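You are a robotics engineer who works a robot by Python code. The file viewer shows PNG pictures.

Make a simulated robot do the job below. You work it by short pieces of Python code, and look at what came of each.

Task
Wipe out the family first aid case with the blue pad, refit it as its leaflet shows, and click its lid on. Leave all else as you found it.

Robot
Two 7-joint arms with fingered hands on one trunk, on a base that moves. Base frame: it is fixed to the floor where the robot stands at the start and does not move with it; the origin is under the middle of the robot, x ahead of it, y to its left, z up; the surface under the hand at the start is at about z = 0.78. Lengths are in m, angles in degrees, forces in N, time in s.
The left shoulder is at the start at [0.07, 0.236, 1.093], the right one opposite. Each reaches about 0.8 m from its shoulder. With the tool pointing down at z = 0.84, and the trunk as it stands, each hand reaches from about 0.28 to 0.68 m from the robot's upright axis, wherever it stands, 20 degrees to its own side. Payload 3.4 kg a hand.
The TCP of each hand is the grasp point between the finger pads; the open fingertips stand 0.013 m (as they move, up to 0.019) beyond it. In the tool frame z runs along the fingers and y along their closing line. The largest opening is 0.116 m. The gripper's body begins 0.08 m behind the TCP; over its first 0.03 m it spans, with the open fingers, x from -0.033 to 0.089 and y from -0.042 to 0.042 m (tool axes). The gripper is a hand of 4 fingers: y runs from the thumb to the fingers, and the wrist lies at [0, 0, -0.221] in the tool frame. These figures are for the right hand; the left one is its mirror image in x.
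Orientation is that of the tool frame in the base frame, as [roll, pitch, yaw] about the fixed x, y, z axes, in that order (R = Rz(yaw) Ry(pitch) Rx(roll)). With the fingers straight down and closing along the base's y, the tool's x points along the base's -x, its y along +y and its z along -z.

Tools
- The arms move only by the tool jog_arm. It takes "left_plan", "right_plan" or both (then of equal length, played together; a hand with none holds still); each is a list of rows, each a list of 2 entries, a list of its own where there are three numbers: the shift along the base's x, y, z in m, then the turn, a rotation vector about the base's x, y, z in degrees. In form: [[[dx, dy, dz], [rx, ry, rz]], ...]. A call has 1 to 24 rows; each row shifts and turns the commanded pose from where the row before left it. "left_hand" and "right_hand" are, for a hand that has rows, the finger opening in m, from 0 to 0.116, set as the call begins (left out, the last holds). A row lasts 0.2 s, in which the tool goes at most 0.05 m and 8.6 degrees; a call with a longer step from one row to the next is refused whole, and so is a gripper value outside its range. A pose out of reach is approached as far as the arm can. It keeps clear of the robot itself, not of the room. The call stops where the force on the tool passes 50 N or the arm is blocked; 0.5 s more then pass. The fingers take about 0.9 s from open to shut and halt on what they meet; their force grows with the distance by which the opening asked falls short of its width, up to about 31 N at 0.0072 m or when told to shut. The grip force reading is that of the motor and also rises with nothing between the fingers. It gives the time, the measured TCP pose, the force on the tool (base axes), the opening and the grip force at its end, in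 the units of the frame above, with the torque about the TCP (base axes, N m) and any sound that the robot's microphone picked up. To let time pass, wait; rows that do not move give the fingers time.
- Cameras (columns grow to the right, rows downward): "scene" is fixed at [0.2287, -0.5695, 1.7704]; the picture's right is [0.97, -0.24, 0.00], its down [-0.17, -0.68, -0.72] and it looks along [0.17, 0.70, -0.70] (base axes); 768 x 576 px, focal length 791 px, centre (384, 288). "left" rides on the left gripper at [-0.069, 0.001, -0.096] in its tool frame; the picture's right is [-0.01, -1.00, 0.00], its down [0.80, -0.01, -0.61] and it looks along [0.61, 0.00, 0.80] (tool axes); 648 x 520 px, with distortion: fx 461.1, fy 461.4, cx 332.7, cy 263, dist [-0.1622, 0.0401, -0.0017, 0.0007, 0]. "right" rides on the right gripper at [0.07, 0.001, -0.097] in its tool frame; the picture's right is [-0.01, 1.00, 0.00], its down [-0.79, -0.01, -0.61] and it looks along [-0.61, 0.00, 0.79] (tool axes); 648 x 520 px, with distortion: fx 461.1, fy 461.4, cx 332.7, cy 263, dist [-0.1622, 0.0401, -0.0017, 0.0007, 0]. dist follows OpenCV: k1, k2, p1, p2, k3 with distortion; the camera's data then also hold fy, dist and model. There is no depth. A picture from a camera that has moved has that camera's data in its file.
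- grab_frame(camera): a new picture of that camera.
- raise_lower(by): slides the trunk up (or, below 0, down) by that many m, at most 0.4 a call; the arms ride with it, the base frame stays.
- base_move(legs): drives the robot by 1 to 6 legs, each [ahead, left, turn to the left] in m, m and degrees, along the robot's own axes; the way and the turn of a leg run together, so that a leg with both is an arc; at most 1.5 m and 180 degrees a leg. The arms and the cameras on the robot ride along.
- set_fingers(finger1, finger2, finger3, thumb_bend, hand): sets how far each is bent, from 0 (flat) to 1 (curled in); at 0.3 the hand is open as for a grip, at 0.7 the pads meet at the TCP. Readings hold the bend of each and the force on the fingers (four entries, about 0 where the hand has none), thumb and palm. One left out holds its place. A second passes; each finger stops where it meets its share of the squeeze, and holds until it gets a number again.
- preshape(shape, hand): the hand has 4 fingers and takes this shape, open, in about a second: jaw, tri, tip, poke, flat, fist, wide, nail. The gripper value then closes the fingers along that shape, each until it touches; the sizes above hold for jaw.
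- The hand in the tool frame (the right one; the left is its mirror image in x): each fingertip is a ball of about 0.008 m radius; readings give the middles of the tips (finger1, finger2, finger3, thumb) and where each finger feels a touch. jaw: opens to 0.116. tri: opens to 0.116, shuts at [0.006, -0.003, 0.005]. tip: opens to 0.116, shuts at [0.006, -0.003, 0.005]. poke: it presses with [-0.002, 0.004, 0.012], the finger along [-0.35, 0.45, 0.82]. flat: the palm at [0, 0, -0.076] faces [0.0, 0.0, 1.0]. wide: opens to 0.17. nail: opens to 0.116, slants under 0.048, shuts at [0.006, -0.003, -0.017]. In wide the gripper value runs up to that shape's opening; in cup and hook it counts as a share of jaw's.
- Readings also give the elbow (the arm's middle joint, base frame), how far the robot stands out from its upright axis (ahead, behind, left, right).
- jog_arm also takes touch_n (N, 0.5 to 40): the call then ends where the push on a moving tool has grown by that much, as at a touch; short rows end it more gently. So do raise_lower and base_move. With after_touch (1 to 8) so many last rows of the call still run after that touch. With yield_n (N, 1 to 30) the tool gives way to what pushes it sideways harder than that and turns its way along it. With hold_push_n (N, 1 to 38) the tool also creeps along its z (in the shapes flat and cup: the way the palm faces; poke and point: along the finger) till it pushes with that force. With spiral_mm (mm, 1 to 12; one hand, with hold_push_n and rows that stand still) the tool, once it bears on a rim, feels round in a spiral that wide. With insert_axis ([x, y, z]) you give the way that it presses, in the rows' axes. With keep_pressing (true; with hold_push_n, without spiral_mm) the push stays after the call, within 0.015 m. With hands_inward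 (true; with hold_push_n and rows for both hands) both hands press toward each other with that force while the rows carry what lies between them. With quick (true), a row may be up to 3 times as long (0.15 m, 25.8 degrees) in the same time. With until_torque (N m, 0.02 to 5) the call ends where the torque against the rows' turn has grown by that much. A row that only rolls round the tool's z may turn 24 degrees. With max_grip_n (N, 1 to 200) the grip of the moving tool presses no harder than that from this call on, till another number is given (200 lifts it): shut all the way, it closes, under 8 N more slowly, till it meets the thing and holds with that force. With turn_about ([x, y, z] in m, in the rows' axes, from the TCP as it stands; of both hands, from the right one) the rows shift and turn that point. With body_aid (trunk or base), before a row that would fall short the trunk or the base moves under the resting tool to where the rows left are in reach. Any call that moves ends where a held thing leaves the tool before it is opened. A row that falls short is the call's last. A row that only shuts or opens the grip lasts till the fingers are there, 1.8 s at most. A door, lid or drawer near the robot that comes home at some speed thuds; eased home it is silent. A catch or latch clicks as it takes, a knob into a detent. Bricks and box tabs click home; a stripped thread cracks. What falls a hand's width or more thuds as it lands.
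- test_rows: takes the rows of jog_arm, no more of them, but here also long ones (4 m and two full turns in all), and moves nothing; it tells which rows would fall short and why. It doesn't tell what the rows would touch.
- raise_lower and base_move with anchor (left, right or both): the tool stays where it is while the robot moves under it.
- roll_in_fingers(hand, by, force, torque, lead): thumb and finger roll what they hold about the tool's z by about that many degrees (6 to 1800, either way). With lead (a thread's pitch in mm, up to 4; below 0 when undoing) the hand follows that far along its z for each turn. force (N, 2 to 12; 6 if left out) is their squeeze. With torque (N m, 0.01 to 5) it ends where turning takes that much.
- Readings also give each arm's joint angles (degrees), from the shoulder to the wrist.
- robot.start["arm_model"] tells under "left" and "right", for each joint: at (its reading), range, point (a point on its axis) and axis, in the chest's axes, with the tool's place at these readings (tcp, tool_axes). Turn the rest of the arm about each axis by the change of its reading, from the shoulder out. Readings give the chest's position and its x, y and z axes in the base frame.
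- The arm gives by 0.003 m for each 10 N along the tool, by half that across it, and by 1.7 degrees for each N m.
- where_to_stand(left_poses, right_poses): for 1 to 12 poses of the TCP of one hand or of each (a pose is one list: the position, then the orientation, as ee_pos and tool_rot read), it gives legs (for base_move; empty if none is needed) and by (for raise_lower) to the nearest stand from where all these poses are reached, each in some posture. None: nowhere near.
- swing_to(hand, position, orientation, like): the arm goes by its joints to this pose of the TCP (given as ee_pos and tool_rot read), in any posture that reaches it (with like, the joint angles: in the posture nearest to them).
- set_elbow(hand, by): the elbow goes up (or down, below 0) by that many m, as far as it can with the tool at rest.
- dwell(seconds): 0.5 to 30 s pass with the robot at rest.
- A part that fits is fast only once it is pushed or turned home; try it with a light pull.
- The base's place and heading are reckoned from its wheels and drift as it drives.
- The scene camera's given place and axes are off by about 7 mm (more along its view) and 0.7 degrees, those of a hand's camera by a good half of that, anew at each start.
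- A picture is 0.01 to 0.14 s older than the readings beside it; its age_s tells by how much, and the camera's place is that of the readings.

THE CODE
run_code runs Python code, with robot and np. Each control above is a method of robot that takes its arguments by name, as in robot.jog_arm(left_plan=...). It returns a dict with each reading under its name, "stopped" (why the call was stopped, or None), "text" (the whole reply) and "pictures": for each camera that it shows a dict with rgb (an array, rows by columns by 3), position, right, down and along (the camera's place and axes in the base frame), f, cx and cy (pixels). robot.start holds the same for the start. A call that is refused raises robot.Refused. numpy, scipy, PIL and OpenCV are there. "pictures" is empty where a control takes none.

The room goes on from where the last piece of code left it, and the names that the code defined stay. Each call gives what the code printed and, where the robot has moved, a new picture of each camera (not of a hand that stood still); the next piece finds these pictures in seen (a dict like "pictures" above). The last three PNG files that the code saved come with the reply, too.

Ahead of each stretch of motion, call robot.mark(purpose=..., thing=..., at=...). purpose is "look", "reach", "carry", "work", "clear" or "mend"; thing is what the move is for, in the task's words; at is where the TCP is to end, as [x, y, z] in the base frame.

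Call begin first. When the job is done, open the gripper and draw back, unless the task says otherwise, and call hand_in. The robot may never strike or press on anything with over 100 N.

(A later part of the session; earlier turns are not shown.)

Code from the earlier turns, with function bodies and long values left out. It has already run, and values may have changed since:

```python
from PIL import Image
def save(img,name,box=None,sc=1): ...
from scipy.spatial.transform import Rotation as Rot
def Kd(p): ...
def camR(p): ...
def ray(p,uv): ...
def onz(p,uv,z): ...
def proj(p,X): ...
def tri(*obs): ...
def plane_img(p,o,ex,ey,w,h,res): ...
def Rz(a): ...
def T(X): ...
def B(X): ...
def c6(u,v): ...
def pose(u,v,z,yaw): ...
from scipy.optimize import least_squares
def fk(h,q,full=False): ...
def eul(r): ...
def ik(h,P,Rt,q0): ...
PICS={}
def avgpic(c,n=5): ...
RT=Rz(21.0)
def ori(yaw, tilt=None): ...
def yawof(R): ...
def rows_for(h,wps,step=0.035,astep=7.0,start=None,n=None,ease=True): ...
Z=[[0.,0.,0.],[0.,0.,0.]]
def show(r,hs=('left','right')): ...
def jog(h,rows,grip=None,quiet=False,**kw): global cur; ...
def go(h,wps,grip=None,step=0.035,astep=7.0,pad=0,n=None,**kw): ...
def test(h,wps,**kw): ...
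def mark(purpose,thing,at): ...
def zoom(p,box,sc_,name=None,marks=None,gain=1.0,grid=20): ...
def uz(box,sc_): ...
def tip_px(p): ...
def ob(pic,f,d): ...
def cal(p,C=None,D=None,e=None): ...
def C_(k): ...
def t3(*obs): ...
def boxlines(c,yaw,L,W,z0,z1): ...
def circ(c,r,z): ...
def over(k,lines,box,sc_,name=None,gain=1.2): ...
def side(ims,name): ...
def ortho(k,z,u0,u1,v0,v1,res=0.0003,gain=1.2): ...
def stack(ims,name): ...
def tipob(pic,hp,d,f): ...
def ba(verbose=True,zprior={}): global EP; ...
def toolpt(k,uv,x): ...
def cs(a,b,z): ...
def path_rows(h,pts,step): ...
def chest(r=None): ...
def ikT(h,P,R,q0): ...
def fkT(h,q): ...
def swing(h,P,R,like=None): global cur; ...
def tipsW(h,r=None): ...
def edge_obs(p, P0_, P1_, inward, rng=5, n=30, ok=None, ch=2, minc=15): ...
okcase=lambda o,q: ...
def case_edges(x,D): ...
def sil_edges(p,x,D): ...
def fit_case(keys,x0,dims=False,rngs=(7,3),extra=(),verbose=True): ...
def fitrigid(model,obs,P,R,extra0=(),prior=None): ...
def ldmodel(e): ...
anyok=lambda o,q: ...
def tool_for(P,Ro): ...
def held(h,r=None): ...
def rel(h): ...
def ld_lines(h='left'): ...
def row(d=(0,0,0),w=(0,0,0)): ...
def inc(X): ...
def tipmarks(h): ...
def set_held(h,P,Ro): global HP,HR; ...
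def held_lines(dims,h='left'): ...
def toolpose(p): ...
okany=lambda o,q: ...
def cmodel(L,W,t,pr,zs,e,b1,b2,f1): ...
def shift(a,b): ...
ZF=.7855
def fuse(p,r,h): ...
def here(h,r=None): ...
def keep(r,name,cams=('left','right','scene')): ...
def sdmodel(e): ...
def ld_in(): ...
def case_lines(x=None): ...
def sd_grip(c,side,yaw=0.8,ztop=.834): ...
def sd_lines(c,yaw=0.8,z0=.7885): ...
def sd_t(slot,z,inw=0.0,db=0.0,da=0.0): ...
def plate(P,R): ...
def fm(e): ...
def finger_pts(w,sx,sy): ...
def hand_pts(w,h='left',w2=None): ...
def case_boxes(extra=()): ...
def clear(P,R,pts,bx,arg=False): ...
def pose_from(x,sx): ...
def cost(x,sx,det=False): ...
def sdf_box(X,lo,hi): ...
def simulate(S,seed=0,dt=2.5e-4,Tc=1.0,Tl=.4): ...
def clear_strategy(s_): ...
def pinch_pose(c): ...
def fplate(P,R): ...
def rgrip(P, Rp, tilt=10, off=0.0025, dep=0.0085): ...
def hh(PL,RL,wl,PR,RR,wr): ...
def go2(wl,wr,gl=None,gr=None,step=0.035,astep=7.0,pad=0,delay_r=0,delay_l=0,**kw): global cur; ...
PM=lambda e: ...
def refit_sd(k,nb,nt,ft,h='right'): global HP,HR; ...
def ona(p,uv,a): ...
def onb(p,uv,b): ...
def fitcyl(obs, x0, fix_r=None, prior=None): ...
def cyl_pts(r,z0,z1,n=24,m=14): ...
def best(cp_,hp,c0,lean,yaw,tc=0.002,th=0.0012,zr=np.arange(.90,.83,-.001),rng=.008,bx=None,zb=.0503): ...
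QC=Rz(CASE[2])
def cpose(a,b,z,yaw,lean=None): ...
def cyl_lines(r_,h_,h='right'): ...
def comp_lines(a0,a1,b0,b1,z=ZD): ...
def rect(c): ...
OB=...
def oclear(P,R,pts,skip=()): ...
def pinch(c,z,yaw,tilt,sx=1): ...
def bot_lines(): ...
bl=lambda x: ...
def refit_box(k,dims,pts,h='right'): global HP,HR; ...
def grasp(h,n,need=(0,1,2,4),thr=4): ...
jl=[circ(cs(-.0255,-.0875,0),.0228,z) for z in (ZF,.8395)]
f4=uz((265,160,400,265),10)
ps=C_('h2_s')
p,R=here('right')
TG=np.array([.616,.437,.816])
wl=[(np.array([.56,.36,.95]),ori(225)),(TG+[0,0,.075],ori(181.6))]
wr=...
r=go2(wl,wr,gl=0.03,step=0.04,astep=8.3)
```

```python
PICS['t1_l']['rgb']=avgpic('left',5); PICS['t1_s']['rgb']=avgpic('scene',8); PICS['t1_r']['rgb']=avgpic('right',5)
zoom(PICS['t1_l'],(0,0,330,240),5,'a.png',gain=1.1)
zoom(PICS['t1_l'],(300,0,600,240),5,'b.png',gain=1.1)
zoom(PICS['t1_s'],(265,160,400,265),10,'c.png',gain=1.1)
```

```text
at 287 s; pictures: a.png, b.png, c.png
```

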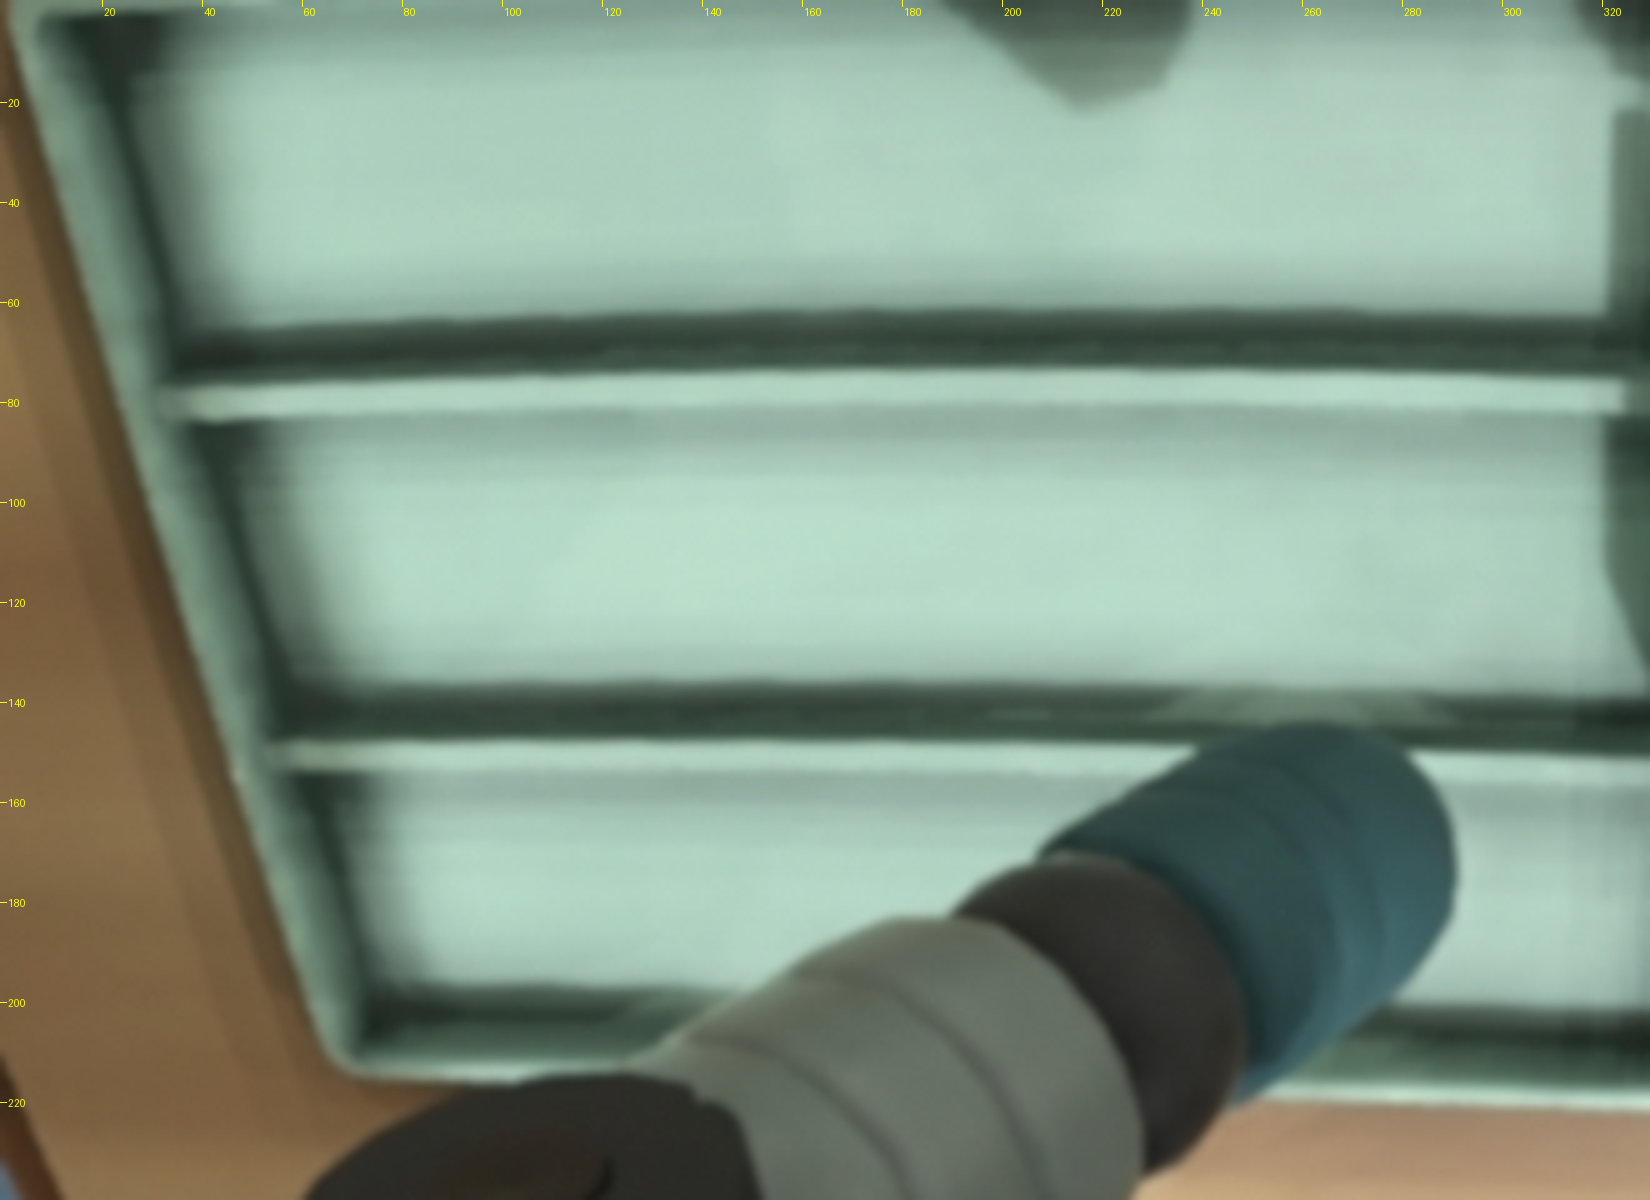

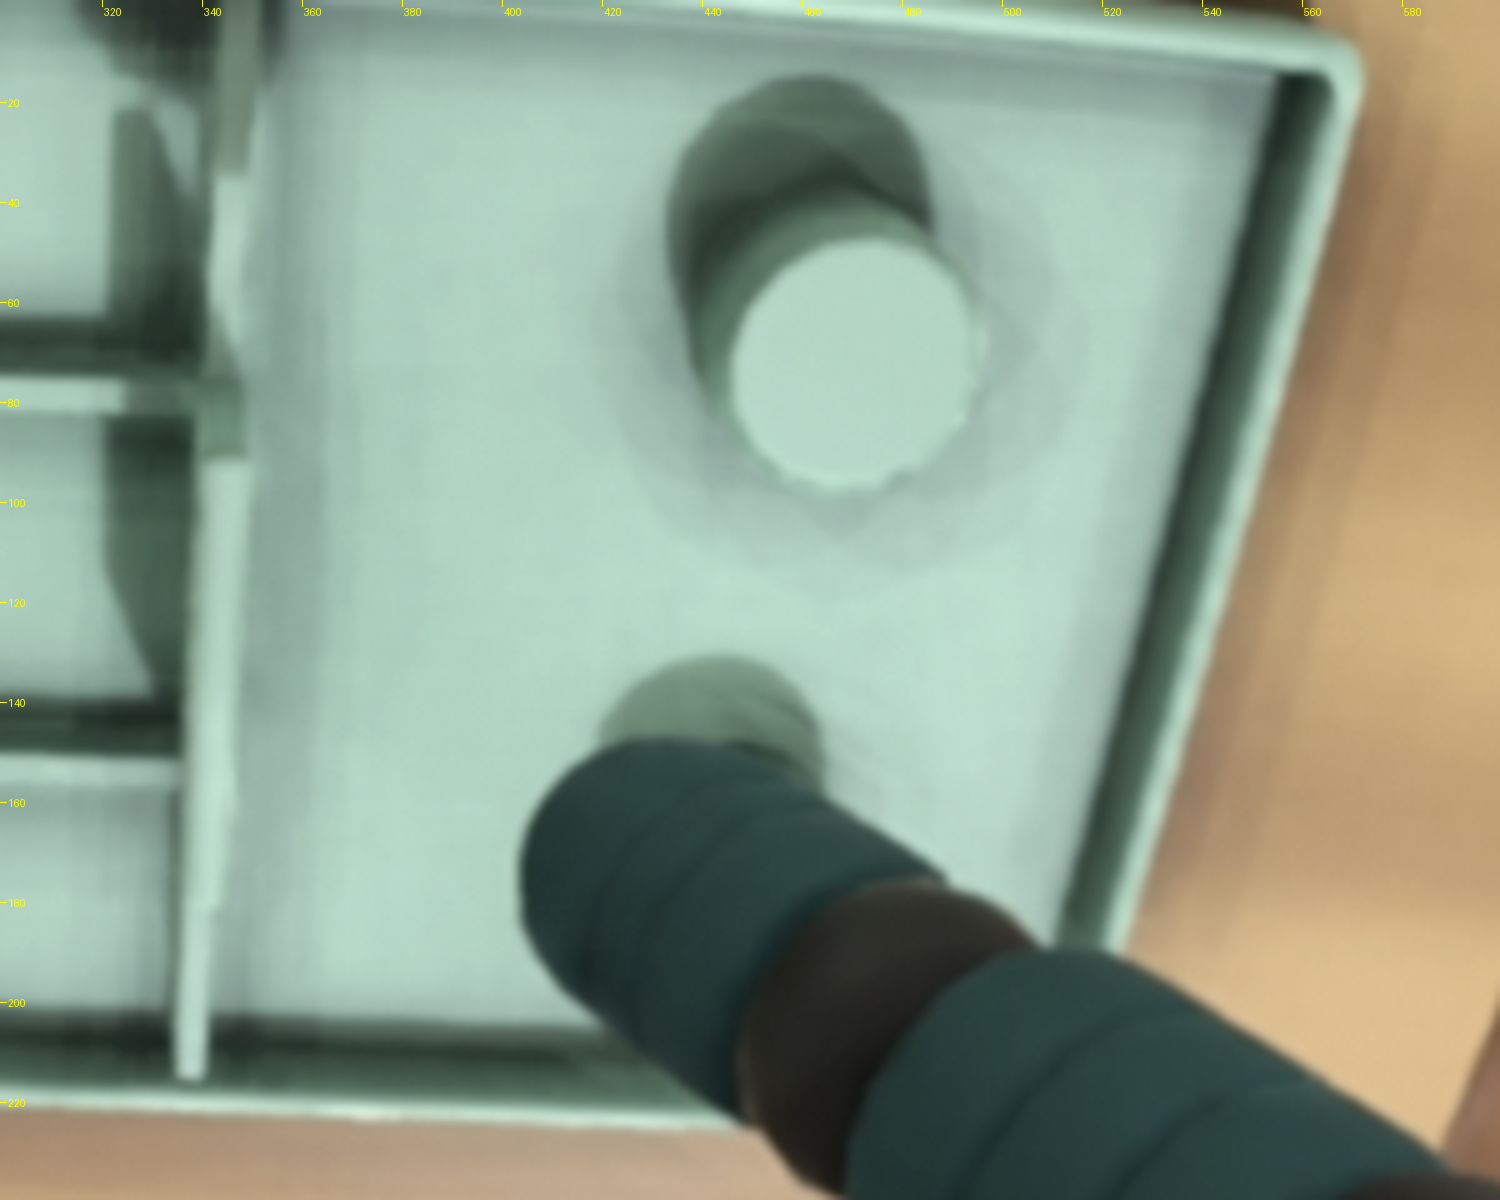

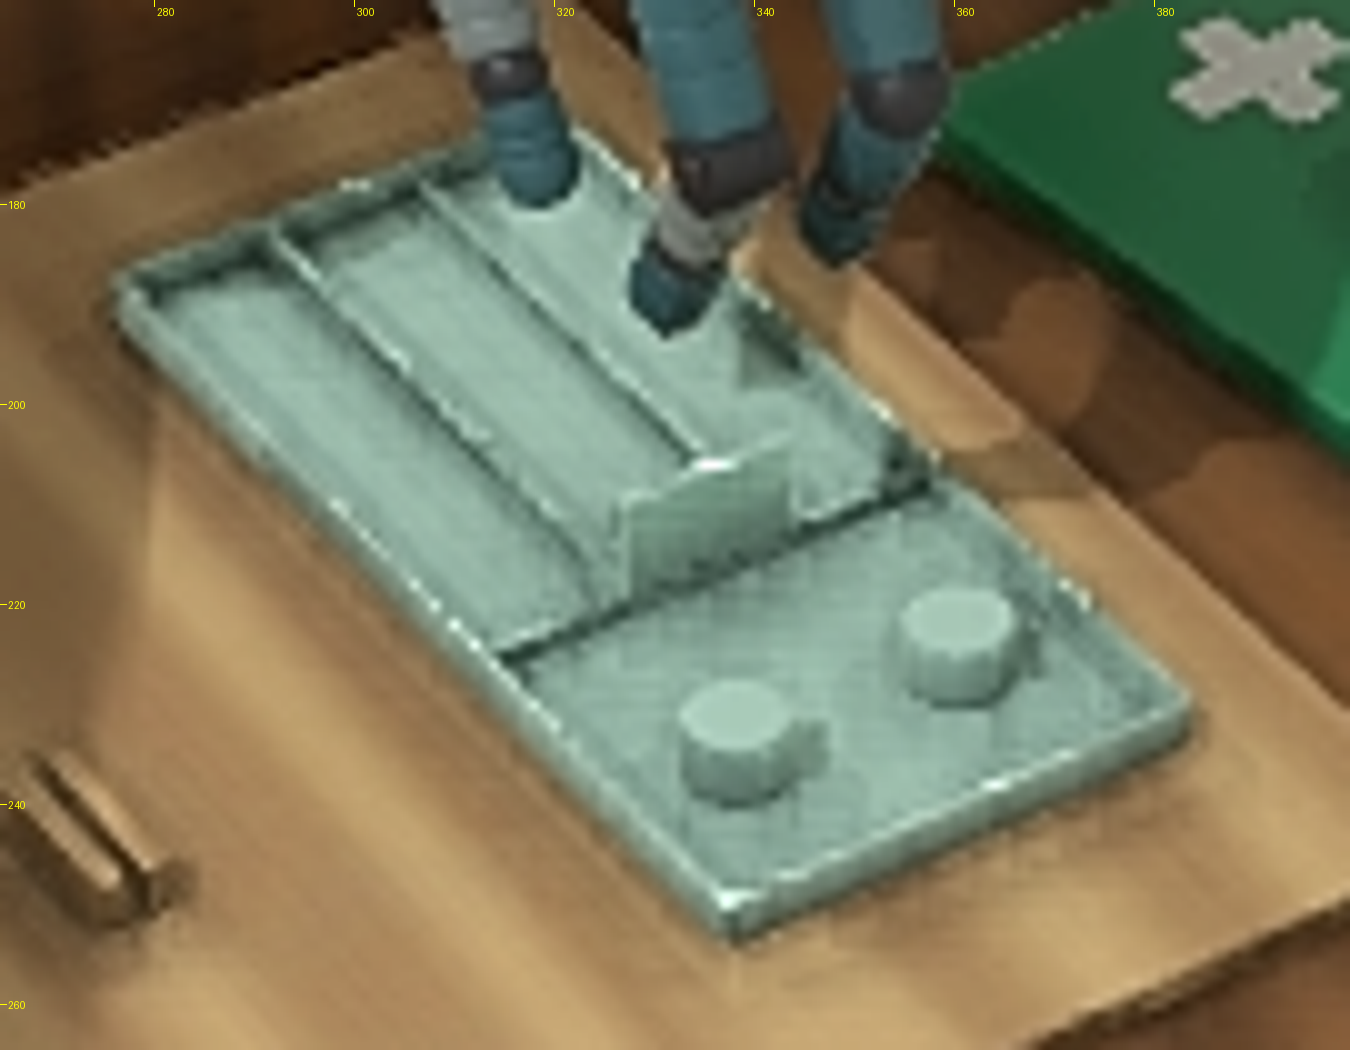

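```python
fa=uz((0,0,330,240),5); fb=uz((300,0,600,240),5); fl1=uz((400,0,648,330),4)
print('pegB',t3(('t1_l',fb(852,362)),('t1_s',f4(958,619))))
print('tabB',t3(('t1_l',fb(226,461)),('t1_s',f4(790,438)),('l1_l',fl1(893,630))))
print('tabF',t3(('t1_l',fb(203,907)),('t1_s',f4(622,503)),('l1_l',fl1(633,621))))
print('BR',t3(('t1_l',fb(1360,48)),('t1_s',f4(1196,702))))
print('FL',t3(('t1_l',fa(335,1070)),('t1_s',f4(112,280))))
print('lane1L',t3(('t1_l',fa(268,757)),('t1_s',f4(272,235))))
print('lane2L',t3(('t1_l',fa(165,405)),('t1_s',f4(420,186))))
pl=C_('t1_l')
for z in (.799,):
    E={'left':[fa(*q) for q in [(15,50),(88,330),(150,500),(235,770),(315,1015)]],'front':[fa(380,1079),fa(1300,1101),fa(1640,1110),fb(400,1121),fb(700,1129)],'right':[fb(*q) for q in [(1360,110),(1275,420),(1200,690),(1128,940)]],'back':[fb(1000,10),fb(1290,32)]}
    for n,v in E.items(): print(n,onz(pl,np.array(v),z)[:,:2].round(4).tolist())
    print('lane walls',onz(pl,np.array([fa(300,398),fa(1500,393),fa(400,755),fa(1550,770)]),.796).round(4))
    print('cross',onz(pl,np.array([fb(236,100),fb(192,1060)]),.796).round(4))
```

```text
pegB (array([0.6419, 0.3854, 0.8066]), [array([-1.8,  2. ]), array([0.6, 0. ])])
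tabB (array([0.6351, 0.4367, 0.82  ]), [array([-1.8,  0.3]), array([0.2, 0.1]), array([-0.3,  0.8])])
tabF (array([0.5962, 0.4361, 0.8206]), [array([-0.9,  0.9]), array([0. , 0.3]), array([1. , 0.3])])
BR (array([0.6704, 0.346 , 0.8004]), [array([-1. ,  1.2]), array([ 0.3, -0. ])])
FL (array([0.5608, 0.581 , 0.7985]), [array([-0.1,  0.1]), array([0., 0.])])
lane1L (array([0.5966, 0.5785, 0.797 ]), [array([-0.2,  0.1]), array([0., 0.])])
lane2L (array([0.6317, 0.5793, 0.7953]), [array([ 0.7, -0.5]), array([-0.1, -0.1])])
left [[0.6633, 0.5823], [0.6395, 0.5829], [0.6237, 0.5816], [0.5962, 0.5811], [0.568, 0.5808]]
front [[0.5602, 0.5756], [0.5613, 0.4751], [0.5618, 0.4402], [0.5619, 0.4134], [0.5626, 0.3822]]
right [[0.6659, 0.3436], [0.6396, 0.3435], [0.614, 0.3432], [0.5874, 0.3428]]
back [[0.6702, 0.3758], [0.6712, 0.3513]]
lane walls [[0.632  0.5654 0.796 ]
 [0.6331 0.4551 0.796 ]
 [0.5965 0.5645 0.796 ]
 [0.5976 0.4501 0.796 ]]
cross [[0.6581 0.4362 0.796 ]
 [0.5662 0.4351 0.796 ]]
at 287 s; pictures: none, as the robot has not moved
```

```python
tb=onz(pl,np.array([fb(226,461),fb(203,907)]),.8203); print(tb,tb.mean(0))
TG=np.r_[(tb.mean(0)[:2]+[.6157,.4364])/2,.816]
r=go('left',[(TG+[0,0,.03],ori(180.6)),(TG,ori(180.6))],step=0.02,touch_n=None) if False else go('left',[(TG+[0,0,.03],ori(180.6)),(TG,ori(180.6))],step=0.018)
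keep(r,'t2')
PICS['t2_l']['rgb']=avgpic('left',5)
over('t2_l',tipmarks('left')+[np.array([[.6351,.4367,.8203],[.5962,.4361,.8203]])],(220,60,480,380),3.5,'a.png',gain=1.1)
print(TG,tipsW('left').round(4))
```

```text
[[0.6354 0.436  0.8203]
 [0.5965 0.4357 0.8203]] [0.6159 0.4359 0.8203]
t 288.6 stopped: None
left pos [0.6152 0.4362 0.8157] yaw 180.8 z-axis [ 0.0017 -0.004  -1.    ] F [-0.2 -0.9 -0.1] M [-0.01  0.    0.02] gap 0.0291 grip 0.0 [0.0, 0.0, 0.0, 0.0, 0.1, 0.1] q [65.4, 54.0, -76.3, 67.2, -100.6, 78.4, -78.3]
  | left joints allow a turn about the tool's z of: [90.0, -250.0]
[0.6158 0.4361 0.816 ] [[0.634  0.4595 0.811 ]
 [0.5948 0.4591 0.8107]
 [0.5964 0.4141 0.811 ]
 [0.6348 0.4129 0.8111]]
at 289 s; pictures: scene, left, a.png
```

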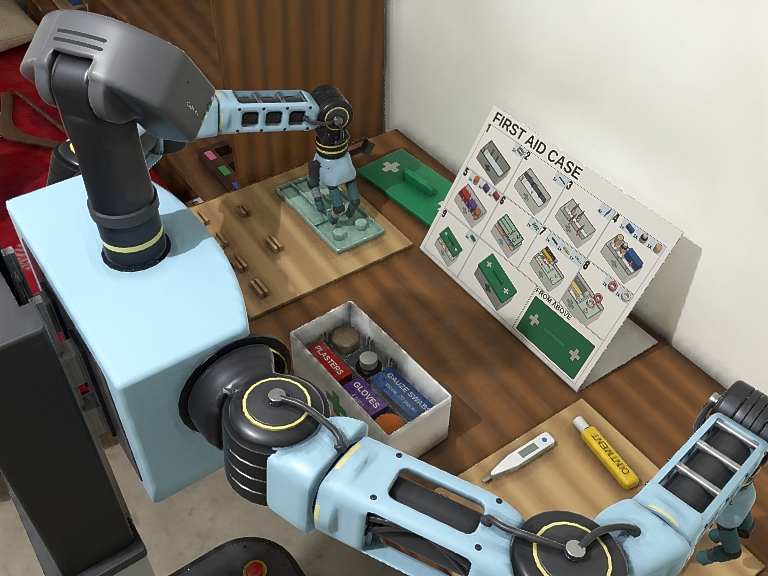

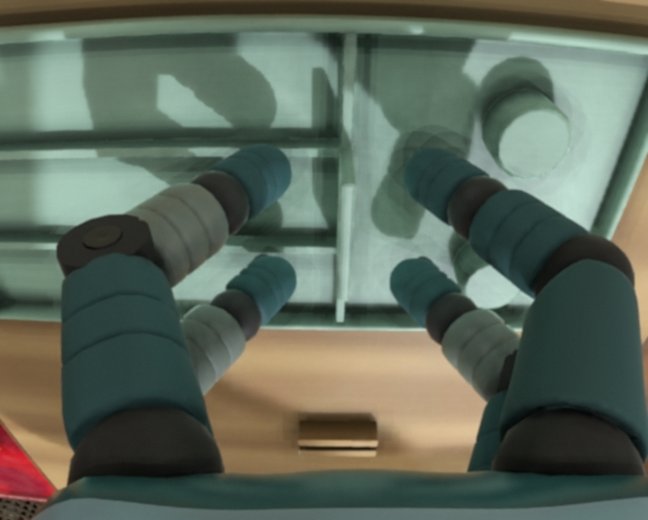

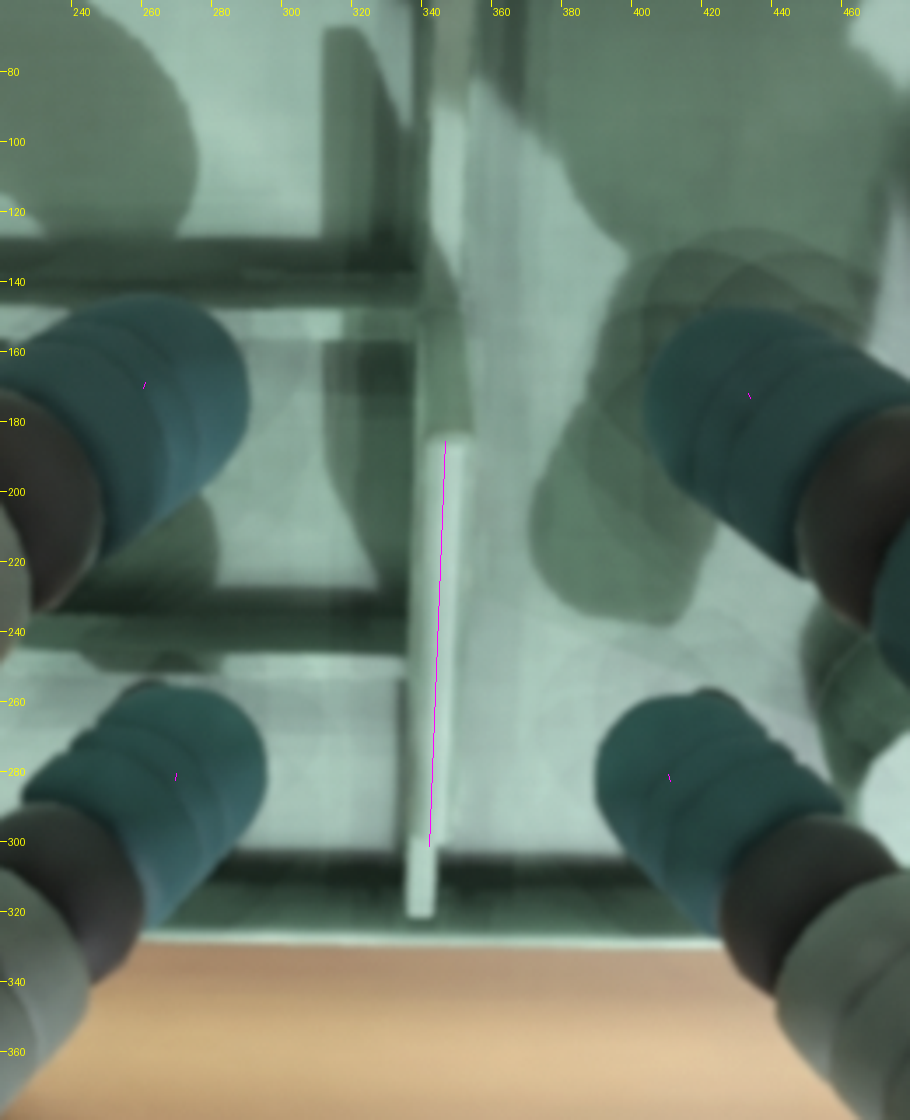

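```python
r=jog('left',[row((.0009,0,0)),Z],grip=0.0,max_grip_n=200,quiet=True)
for i in range(3):
    if min(np.array(r['left_finger forces'])[[0,1,2,4]])>=8: break
    r=jog('left',[Z]*2,quiet=True)
show(r,('left',)); print(r['left_touch'],r['left_fingertips'])
keep(r,'t3'); PICS['t3_l']['rgb']=avgpic('left',5)
Image.fromarray(PICS['t3_l']['rgb']).resize((1296,1040),Image.BICUBIC).save('a.png')
```

```text
t 290.7 stopped: None
left pos [0.6162 0.4372 0.8154] yaw 180.7 z-axis [ 0.0011 -0.0037 -1.    ] F [0.6 1.  0.5] M [ 0.03  0.05 -0.01] gap 0.0004 grip 31.4 [30.4, 27.9, 27.4, 0.0, 30.8, 0.1] q [65.5, 53.7, -76.3, 66.7, -100.6, 78.4, -78.6]
  | left joints allow a turn about the tool's z of: [90.0, -250.0]
[[-0.019, 0.0036, 0.0046], [0.0195, 0.0015, 0.0038], [0.0188, -0.0016, 0.0038], [-0.019, -0.0017, 0.0045]] [[-0.0184, 0.0063, 0.0046], [0.0191, 0.0069, 0.0038], [0.0194, -0.0067, 0.0038], [-0.0181, -0.0065, 0.0036]]
at 291 s; pictures: scene, left, a.png
```

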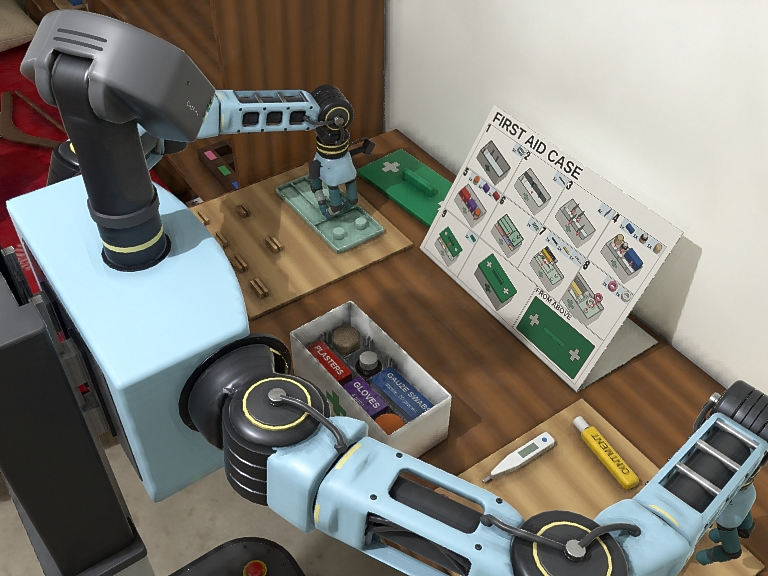

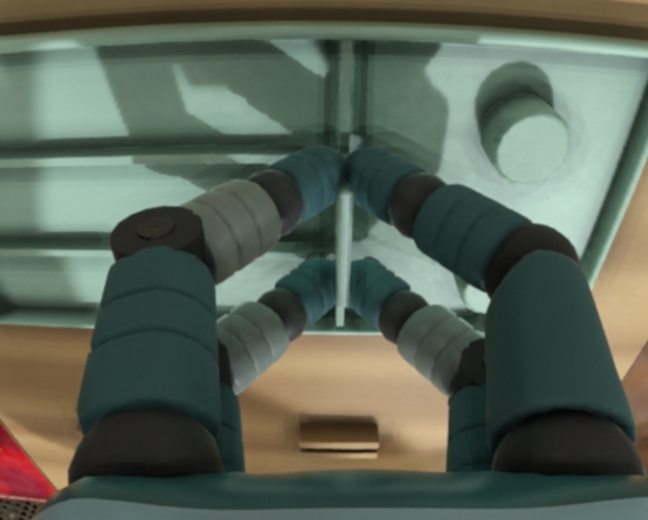

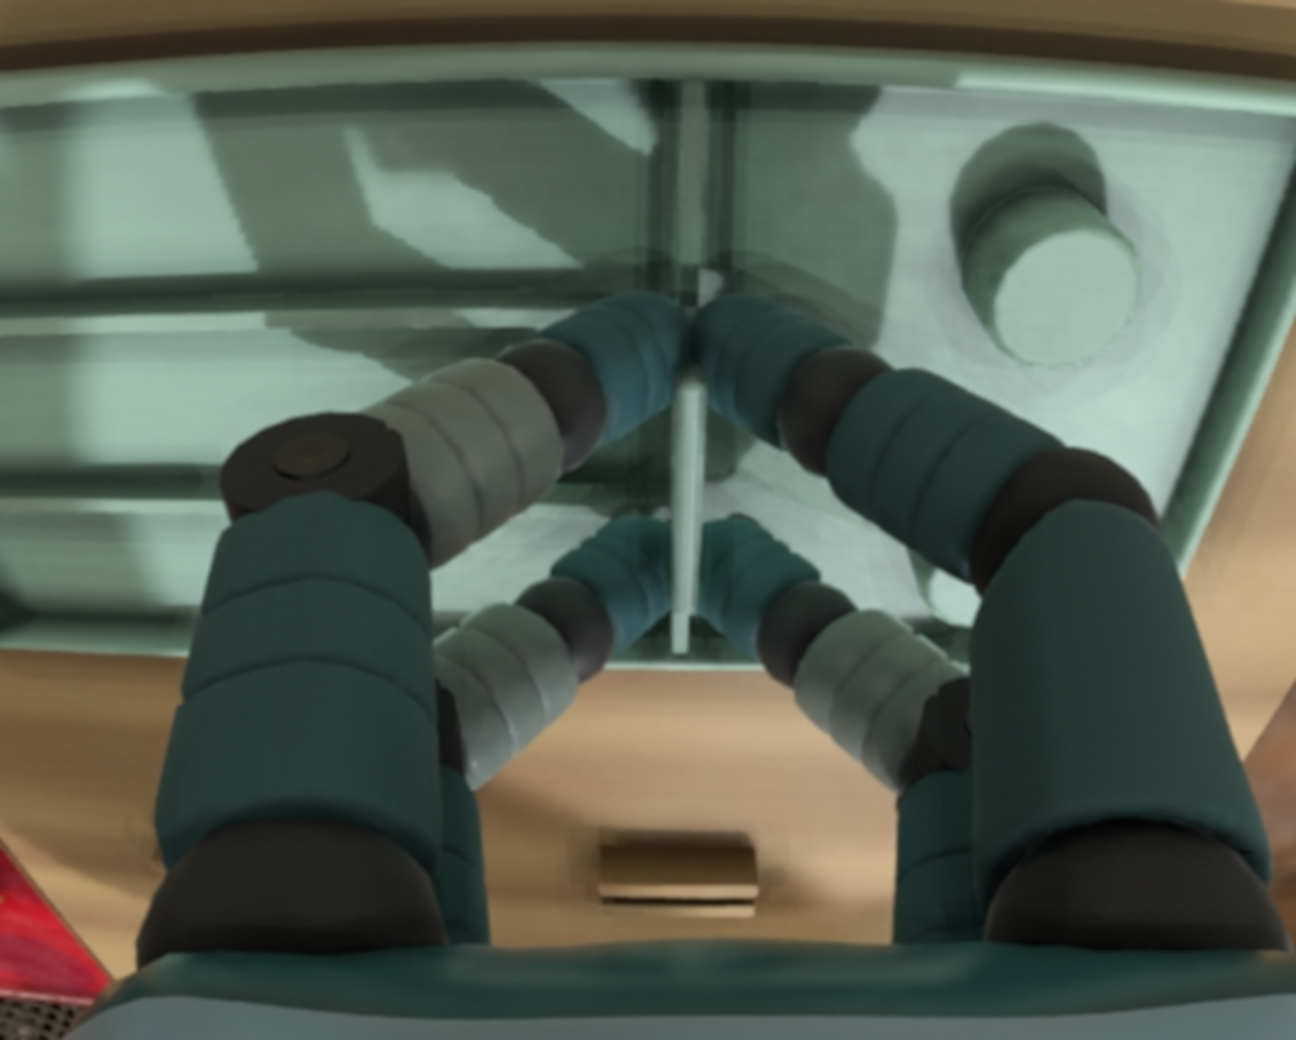

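```python
from scipy.ndimage import map_coordinates, gaussian_filter1d
def eobs(k,a,b,ts,chan,rng=5,minc=15,p=None,img=None):
    p=p or C_(k); I=chan((PICS[k]['rgb'] if img is None else img).astype(float)); out=[]
    H,W=I.shape
    for t in ts:
        X=a+(b-a)*t; uv=proj(p,X); d=proj(p,X+(b-a)*.01)-uv
        if not(rng+2<uv[0]<W-rng-2 and rng+2<uv[1]<H-rng-2): continue
        d/=np.linalg.norm(d); n=np.array([-d[1],d[0]]); s=np.arange(-rng-2,rng+2.01,.2)
        pr=np.mean([map_coordinates(I,[(uv+d*j)[1]+n[1]*s,(uv+d*j)[0]+n[0]*s],order=1) for j in (-2,-1,0,1,2)],0)
        g_=np.abs(gaussian_filter1d(pr,3,order=1)); g_[:10]=0; g_[-10:]=0; i=g_.argmax()
        if i<12 or i>len(s)-13 or abs(pr[i+10]-pr[i-10])<minc: continue
        out.append((t,uv+n*s[i],n))
    return out
grn=lambda I:I[...,1]-I[...,0]
def tray_edges(P,R,L,W,H):
    c=lambda a,b,z:P+R@np.array([a,b,z]); e=.006
    return {'ft':(c(-W/2,-L/2+e,H),c(-W/2,L/2-e,H)),'fb':(c(-W/2,-L/2+e,0),c(-W/2,L/2-e,0)),'bt':(c(W/2,-L/2+e,H),c(W/2,L/2-e,H)),'bb':(c(W/2,-L/2+e,0),c(W/2,L/2-e,0)),
      'lt':(c(-W/2+e,L/2,H),c(W/2-e,L/2,H)),'lb':(c(-W/2+e,L/2,0),c(W/2-e,L/2,0)),'rt':(c(-W/2+e,-L/2,H),c(W/2-e,-L/2,H)),'rb':(c(-W/2+e,-L/2,0),c(W/2-e,-L/2,0))}
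x=np.array([616.2,463,0.6,237,108.5,11.])
use={'t1_l':['ft','lt','rt','bb'],'t2_l':['ft','rt','bb'],'l1_l':['fb','rt'],'t1_s':['fb','rb','bt','lt']}
for it,rng in enumerate((8,4)):
    mk=lambda x:tray_edges(np.r_[x[:2]*1e-3,.788],Rz(x[2]),*(x[3:6]*1e-3))
    E=mk(x); obs=[(k,e,*o) for k,es in use.items() for e in es for o in eobs(k,*E[e],np.linspace(0,1,40),grn,rng=rng if k!='t1_s' else 3,minc=18)]
    ks=list(use)
    def fun(y):
        E=mk(y); cams={}
        for i,k in enumerate(ks):
            c=dict(C_(k)); c['position']=c['position']+y[6+3*i:9+3*i]*1e-3; cams[k]=c
        return np.r_[[(proj(cams[k],E[e][0]+(E[e][1]-E[e][0])*t)-uv)@n for k,e,t,uv,n in obs],y[6:]/.25]
    rr=least_squares(fun,np.r_[x,np.zeros(12)],loss='soft_l1',f_scale=.5); x=rr.x[:6]
st={}
for o,e in zip(obs,rr.fun): st.setdefault(o[:2],[]).append(e)
print(rr.x.round(2)); print({k:(len(v),round(float(np.median(v)),2),round(float(np.std(v)),2)) for k,v in st.items()})
TRX=rr.x.copy()
```

```text
[615.79 462.52   0.65 236.67 106.73  11.66  -0.1    0.2   -0.76  -0.01   0.02  -0.     0.26  -0.     0.04  -0.02  -2.65  -0.21]
{('t1_l', 'ft'): (24, -0.05, 0.68), ('t1_l', 'lt'): (39, 0.03, 0.11), ('t1_l', 'rt'): (33, -0.06, 0.13), ('t2_l', 'ft'): (15, 0.01, 0.12), ('t2_l', 'rt'): (12, 0.04, 0.09), ('l1_l', 'fb'): (26, -0.0, 0.22), ('l1_l', 'rt'): (19, -0.04, 0.2), ('t1_s', 'fb'): (40, 0.06, 0.13), ('t1_s', 'rb'): (40, 0.33, 0.14), ('t1_s', 'bt'): (37, 0.07, 0.12), ('t1_s', 'lt'): (40, -0.3, 0.56)}
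at 291 s; pictures: none, as the robot has not moved
```

```python
def shift_between(k1,k2,box):
    import cv2
    a=PICS[k1]['rgb'][box[1]:box[3],box[0]:box[2]].mean(2).astype(np.float32); b=PICS[k2]['rgb'][box[1]:box[3],box[0]:box[2]].mean(2).astype(np.float32)
    M=np.eye(2,3,dtype=np.float32); cc,M=cv2.findTransformECC(a,b,M,cv2.MOTION_TRANSLATION); return round(cc,3),M[:,2].round(2)
for box in [(338,292,364,314),(284,322,304,345),(436,385,458,410)]: print(shift_between('h4_s','t1_s',box))
TD=np.array([236.7,106.9,11.66])*1e-3
def fit_tray(P,R,use,prior,rngs=(7,3),verbose=True):
    for rng in rngs:
        E=tray_edges(P,R,*TD); obs=[(k,e,*o) for k,es in use.items() for e in es for o in eobs(k,*E[e],np.linspace(0,1,60),grn,rng=rng if not k.endswith('_s') else max(2,rng//2),minc=12)]
        cams={k:C_(k) for k in use}
        un=lambda y:(P+y[:3]*1e-3,Rot.from_rotvec(np.radians(y[3:6])).as_matrix()@R)
        def fun(y):
            E=tray_edges(*un(y),*TD)
            return np.r_[[(proj(cams[k],E[e][0]+(E[e][1]-E[e][0])*t)-uv)@n for k,e,t,uv,n in obs],y/prior]
        rr=least_squares(fun,np.zeros(6),loss='soft_l1',f_scale=.5); P,R=un(rr.x)
    st={}
    for o,e in zip(obs,rr.fun): st.setdefault(o[:2],[]).append(e)
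    if verbose: print({k:(len(v),round(float(np.median(v)),2),round(float(np.std(v)),2)) for k,v in st.items()})
    return P,R
P2,R2=fit_tray(np.r_[TRX[:2]*1e-3,.788],Rz(TRX[2]),{'t2_l':['ft','rt']},np.array([3,3,.01,.01,.01,1])); print(P2,yawof(R2))
P3,R3=fit_tray(P2,R2,{'t3_l':['ft','rt']},np.array([3,3,.01,.01,.01,1])); print(P3,yawof(R3))
q=PICS['t3_l']; pg,Rg=T(q['ee']),RT.T@eul(q['rot']); HP=Rg.T@(P3-pg); HR=Rg.T@R3; print(HP,HR.round(4))
def tray_lines(P,R):
    ls=[np.linspace(*v,12) for v in tray_edges(P,R,*TD).values()]
    ls+=[P+circ((sa*.0255,-.0775),.0103,.0186)@R.T for sa in (1,-1)]+[P+np.array([[-.0195,-.0265,.0323],[.0195,-.0265,.0323]])@R.T]
    return ls
over('t3_l',tray_lines(P3,R3),(0,0,648,360),2.5,'a.png',gain=1.1)
```

```text
(0.981, array([ 0.21, -0.01], dtype=float32))
(0.988, array([-0.12, -0.05], dtype=float32))
(0.982, array([0.47, 0.25], dtype=float32))
{('t2_l', 'ft'): (25, 0.01, 0.12), ('t2_l', 'rt'): (18, 0.02, 0.06)}
[0.6159 0.4625 0.788 ] 0.632592794220214
{('t3_l', 'ft'): (19, 0.0, 0.09), ('t3_l', 'rt'): (32, -0.02, 0.47)}
[0.6146 0.4629 0.788 ] 0.849098901270472
[0.0013 0.0258 0.0273] [[-1.      0.0024 -0.001 ]
 [ 0.0024  1.     -0.0037]
 [ 0.001  -0.0037 -1.    ]]
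at 291 s; pictures: a.png
```

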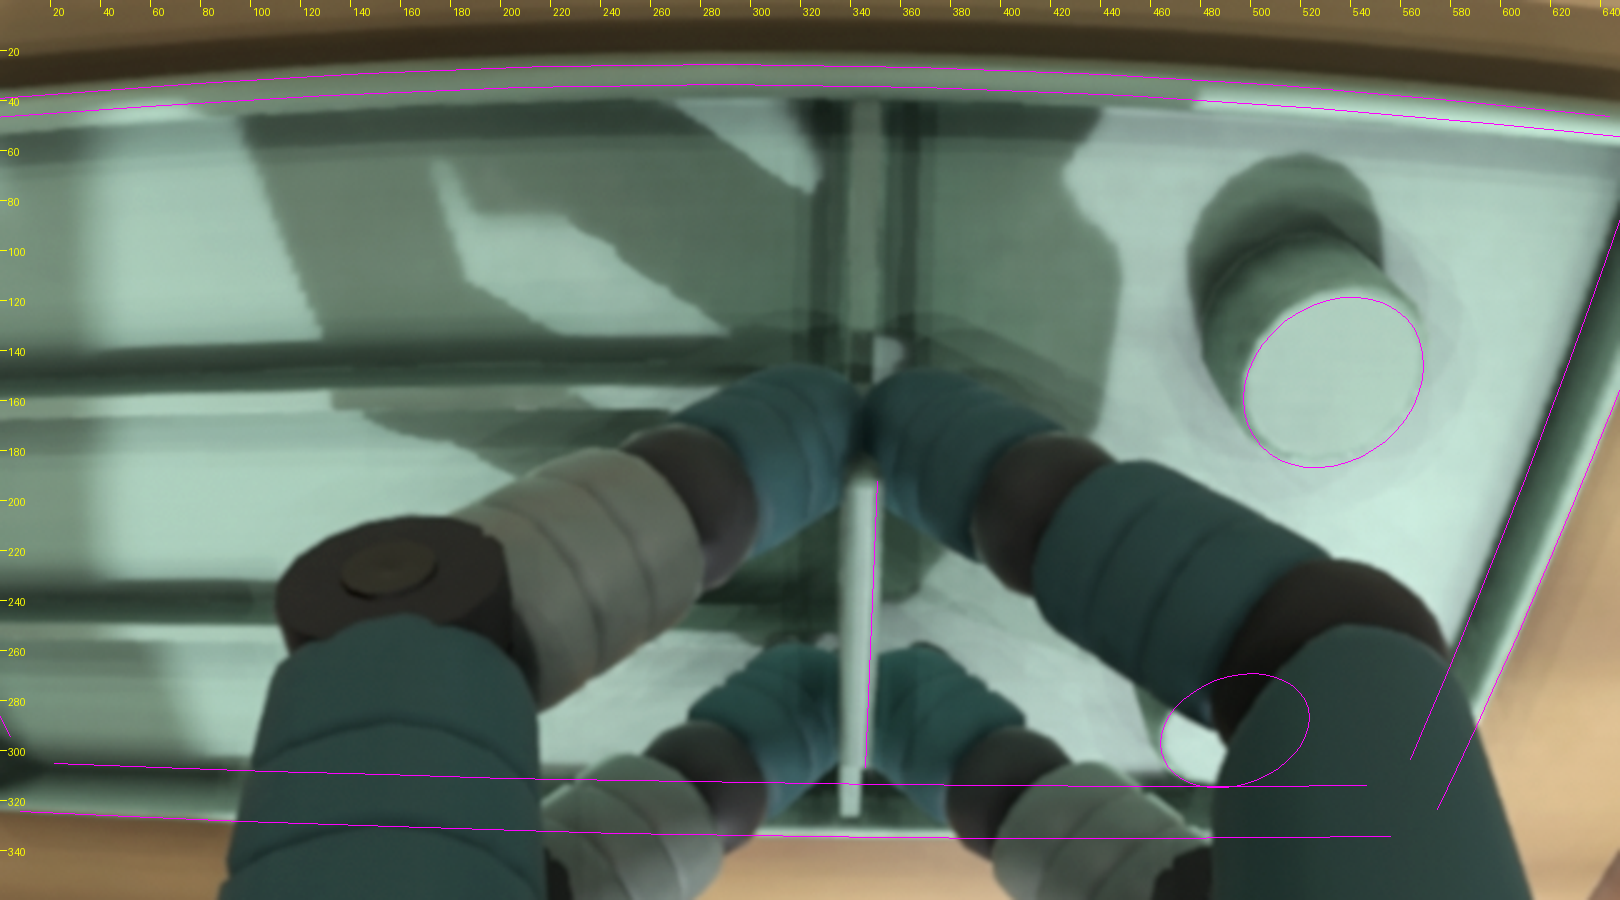

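```python
TD=np.array([237.0,108.1,11.66])*1e-3
P3,R3=fit_tray(P3+[.0006,0,0],R3,{'t3_l':['ft','rt']},np.array([3,3,.01,.01,.01,1])); HP=Rg.T@(P3-pg); HR=Rg.T@R3; print(HP)
TILT=Rot.from_euler('xy',[-2,4],degrees=True).as_matrix()
print((TILT@np.array([.054,.1185,0])),(TILT@np.array([-.054,.1185,0])),(TILT@np.array([.054,-.1185,0])))
p,R=here('left')
Ph,Rh=tool_for(cs(-.0015,-.0015,.880+.0079+.008),QC@TILT)
mark('carry','tray',tool_for(cs(0,0,.844),QC)[0])
wl=[(p+[0,0,.05],R),(p+[-.03,-.04,.105],R),(np.array([.49,.2,.945]),Rh),(Ph+[0.005,0.02,.014],Rh),(Ph,Rh)]
test('left',wl,step=.03)
r=go('left',wl,step=0.03)
keep(r,'t4'); PICS['t4_l']['rgb']=avgpic('left',5); PICS['t4_s']['rgb']=avgpic('scene',8); rel('left'); print(r['left_touch'])
over('t4_l',tray_lines(*held('left'))+case_lines()[:8],(0,0,648,360),2.5,'a.png',gain=1.1)
over('t4_s',tray_lines(*held('left'))+case_lines()[:8],(270,270,470,470),5,'b.png',gain=1.0)
```

```text
{('t3_l', 'ft'): (19, 0.05, 0.1), ('t3_l', 'rt'): (32, -0.01, 0.43)}
[0.0007 0.0259 0.0273]
[ 0.0536  0.1184 -0.0079] [-0.0542  0.1184 -0.0004] [ 0.0542 -0.1184  0.0004]
19 every row is in reach
left fingertips at the last pose, as now bent (base frame): [[0.411, 0.164, 0.919], [0.377, 0.148, 0.921], [0.382, 0.137, 0.922], [0.416, 0.152, 0.919]]
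t 295.3 stopped: None
left pos [ 0.4247 -0.0032  0.9245] yaw 183.5 z-axis [-0.0664 -0.0383 -0.9971] F [ 0.5 -0.5 -1.3] M [-0.04 -0.02 -0.02] gap 0.0003 grip 31.4 [29.5, 28.0, 27.8, 0.1, 29.6, 0.0] q [75.3, 15.1, -81.8, 109.6, -98.4, 96.4, 5.0]
  | left joints allow a turn about the tool's z of: [170.0, -170.0]
held in case axes [-0.0019 -0.0033  0.8964] [-1.74  4.   -0.37]
[[-0.0193, 0.0031, 0.004], [0.0191, 0.0016, 0.0047], [0.0182, -0.0018, 0.0038], [-0.0191, -0.001, 0.0042]]
at 295 s; pictures: scene, left, a.png, b.png
```

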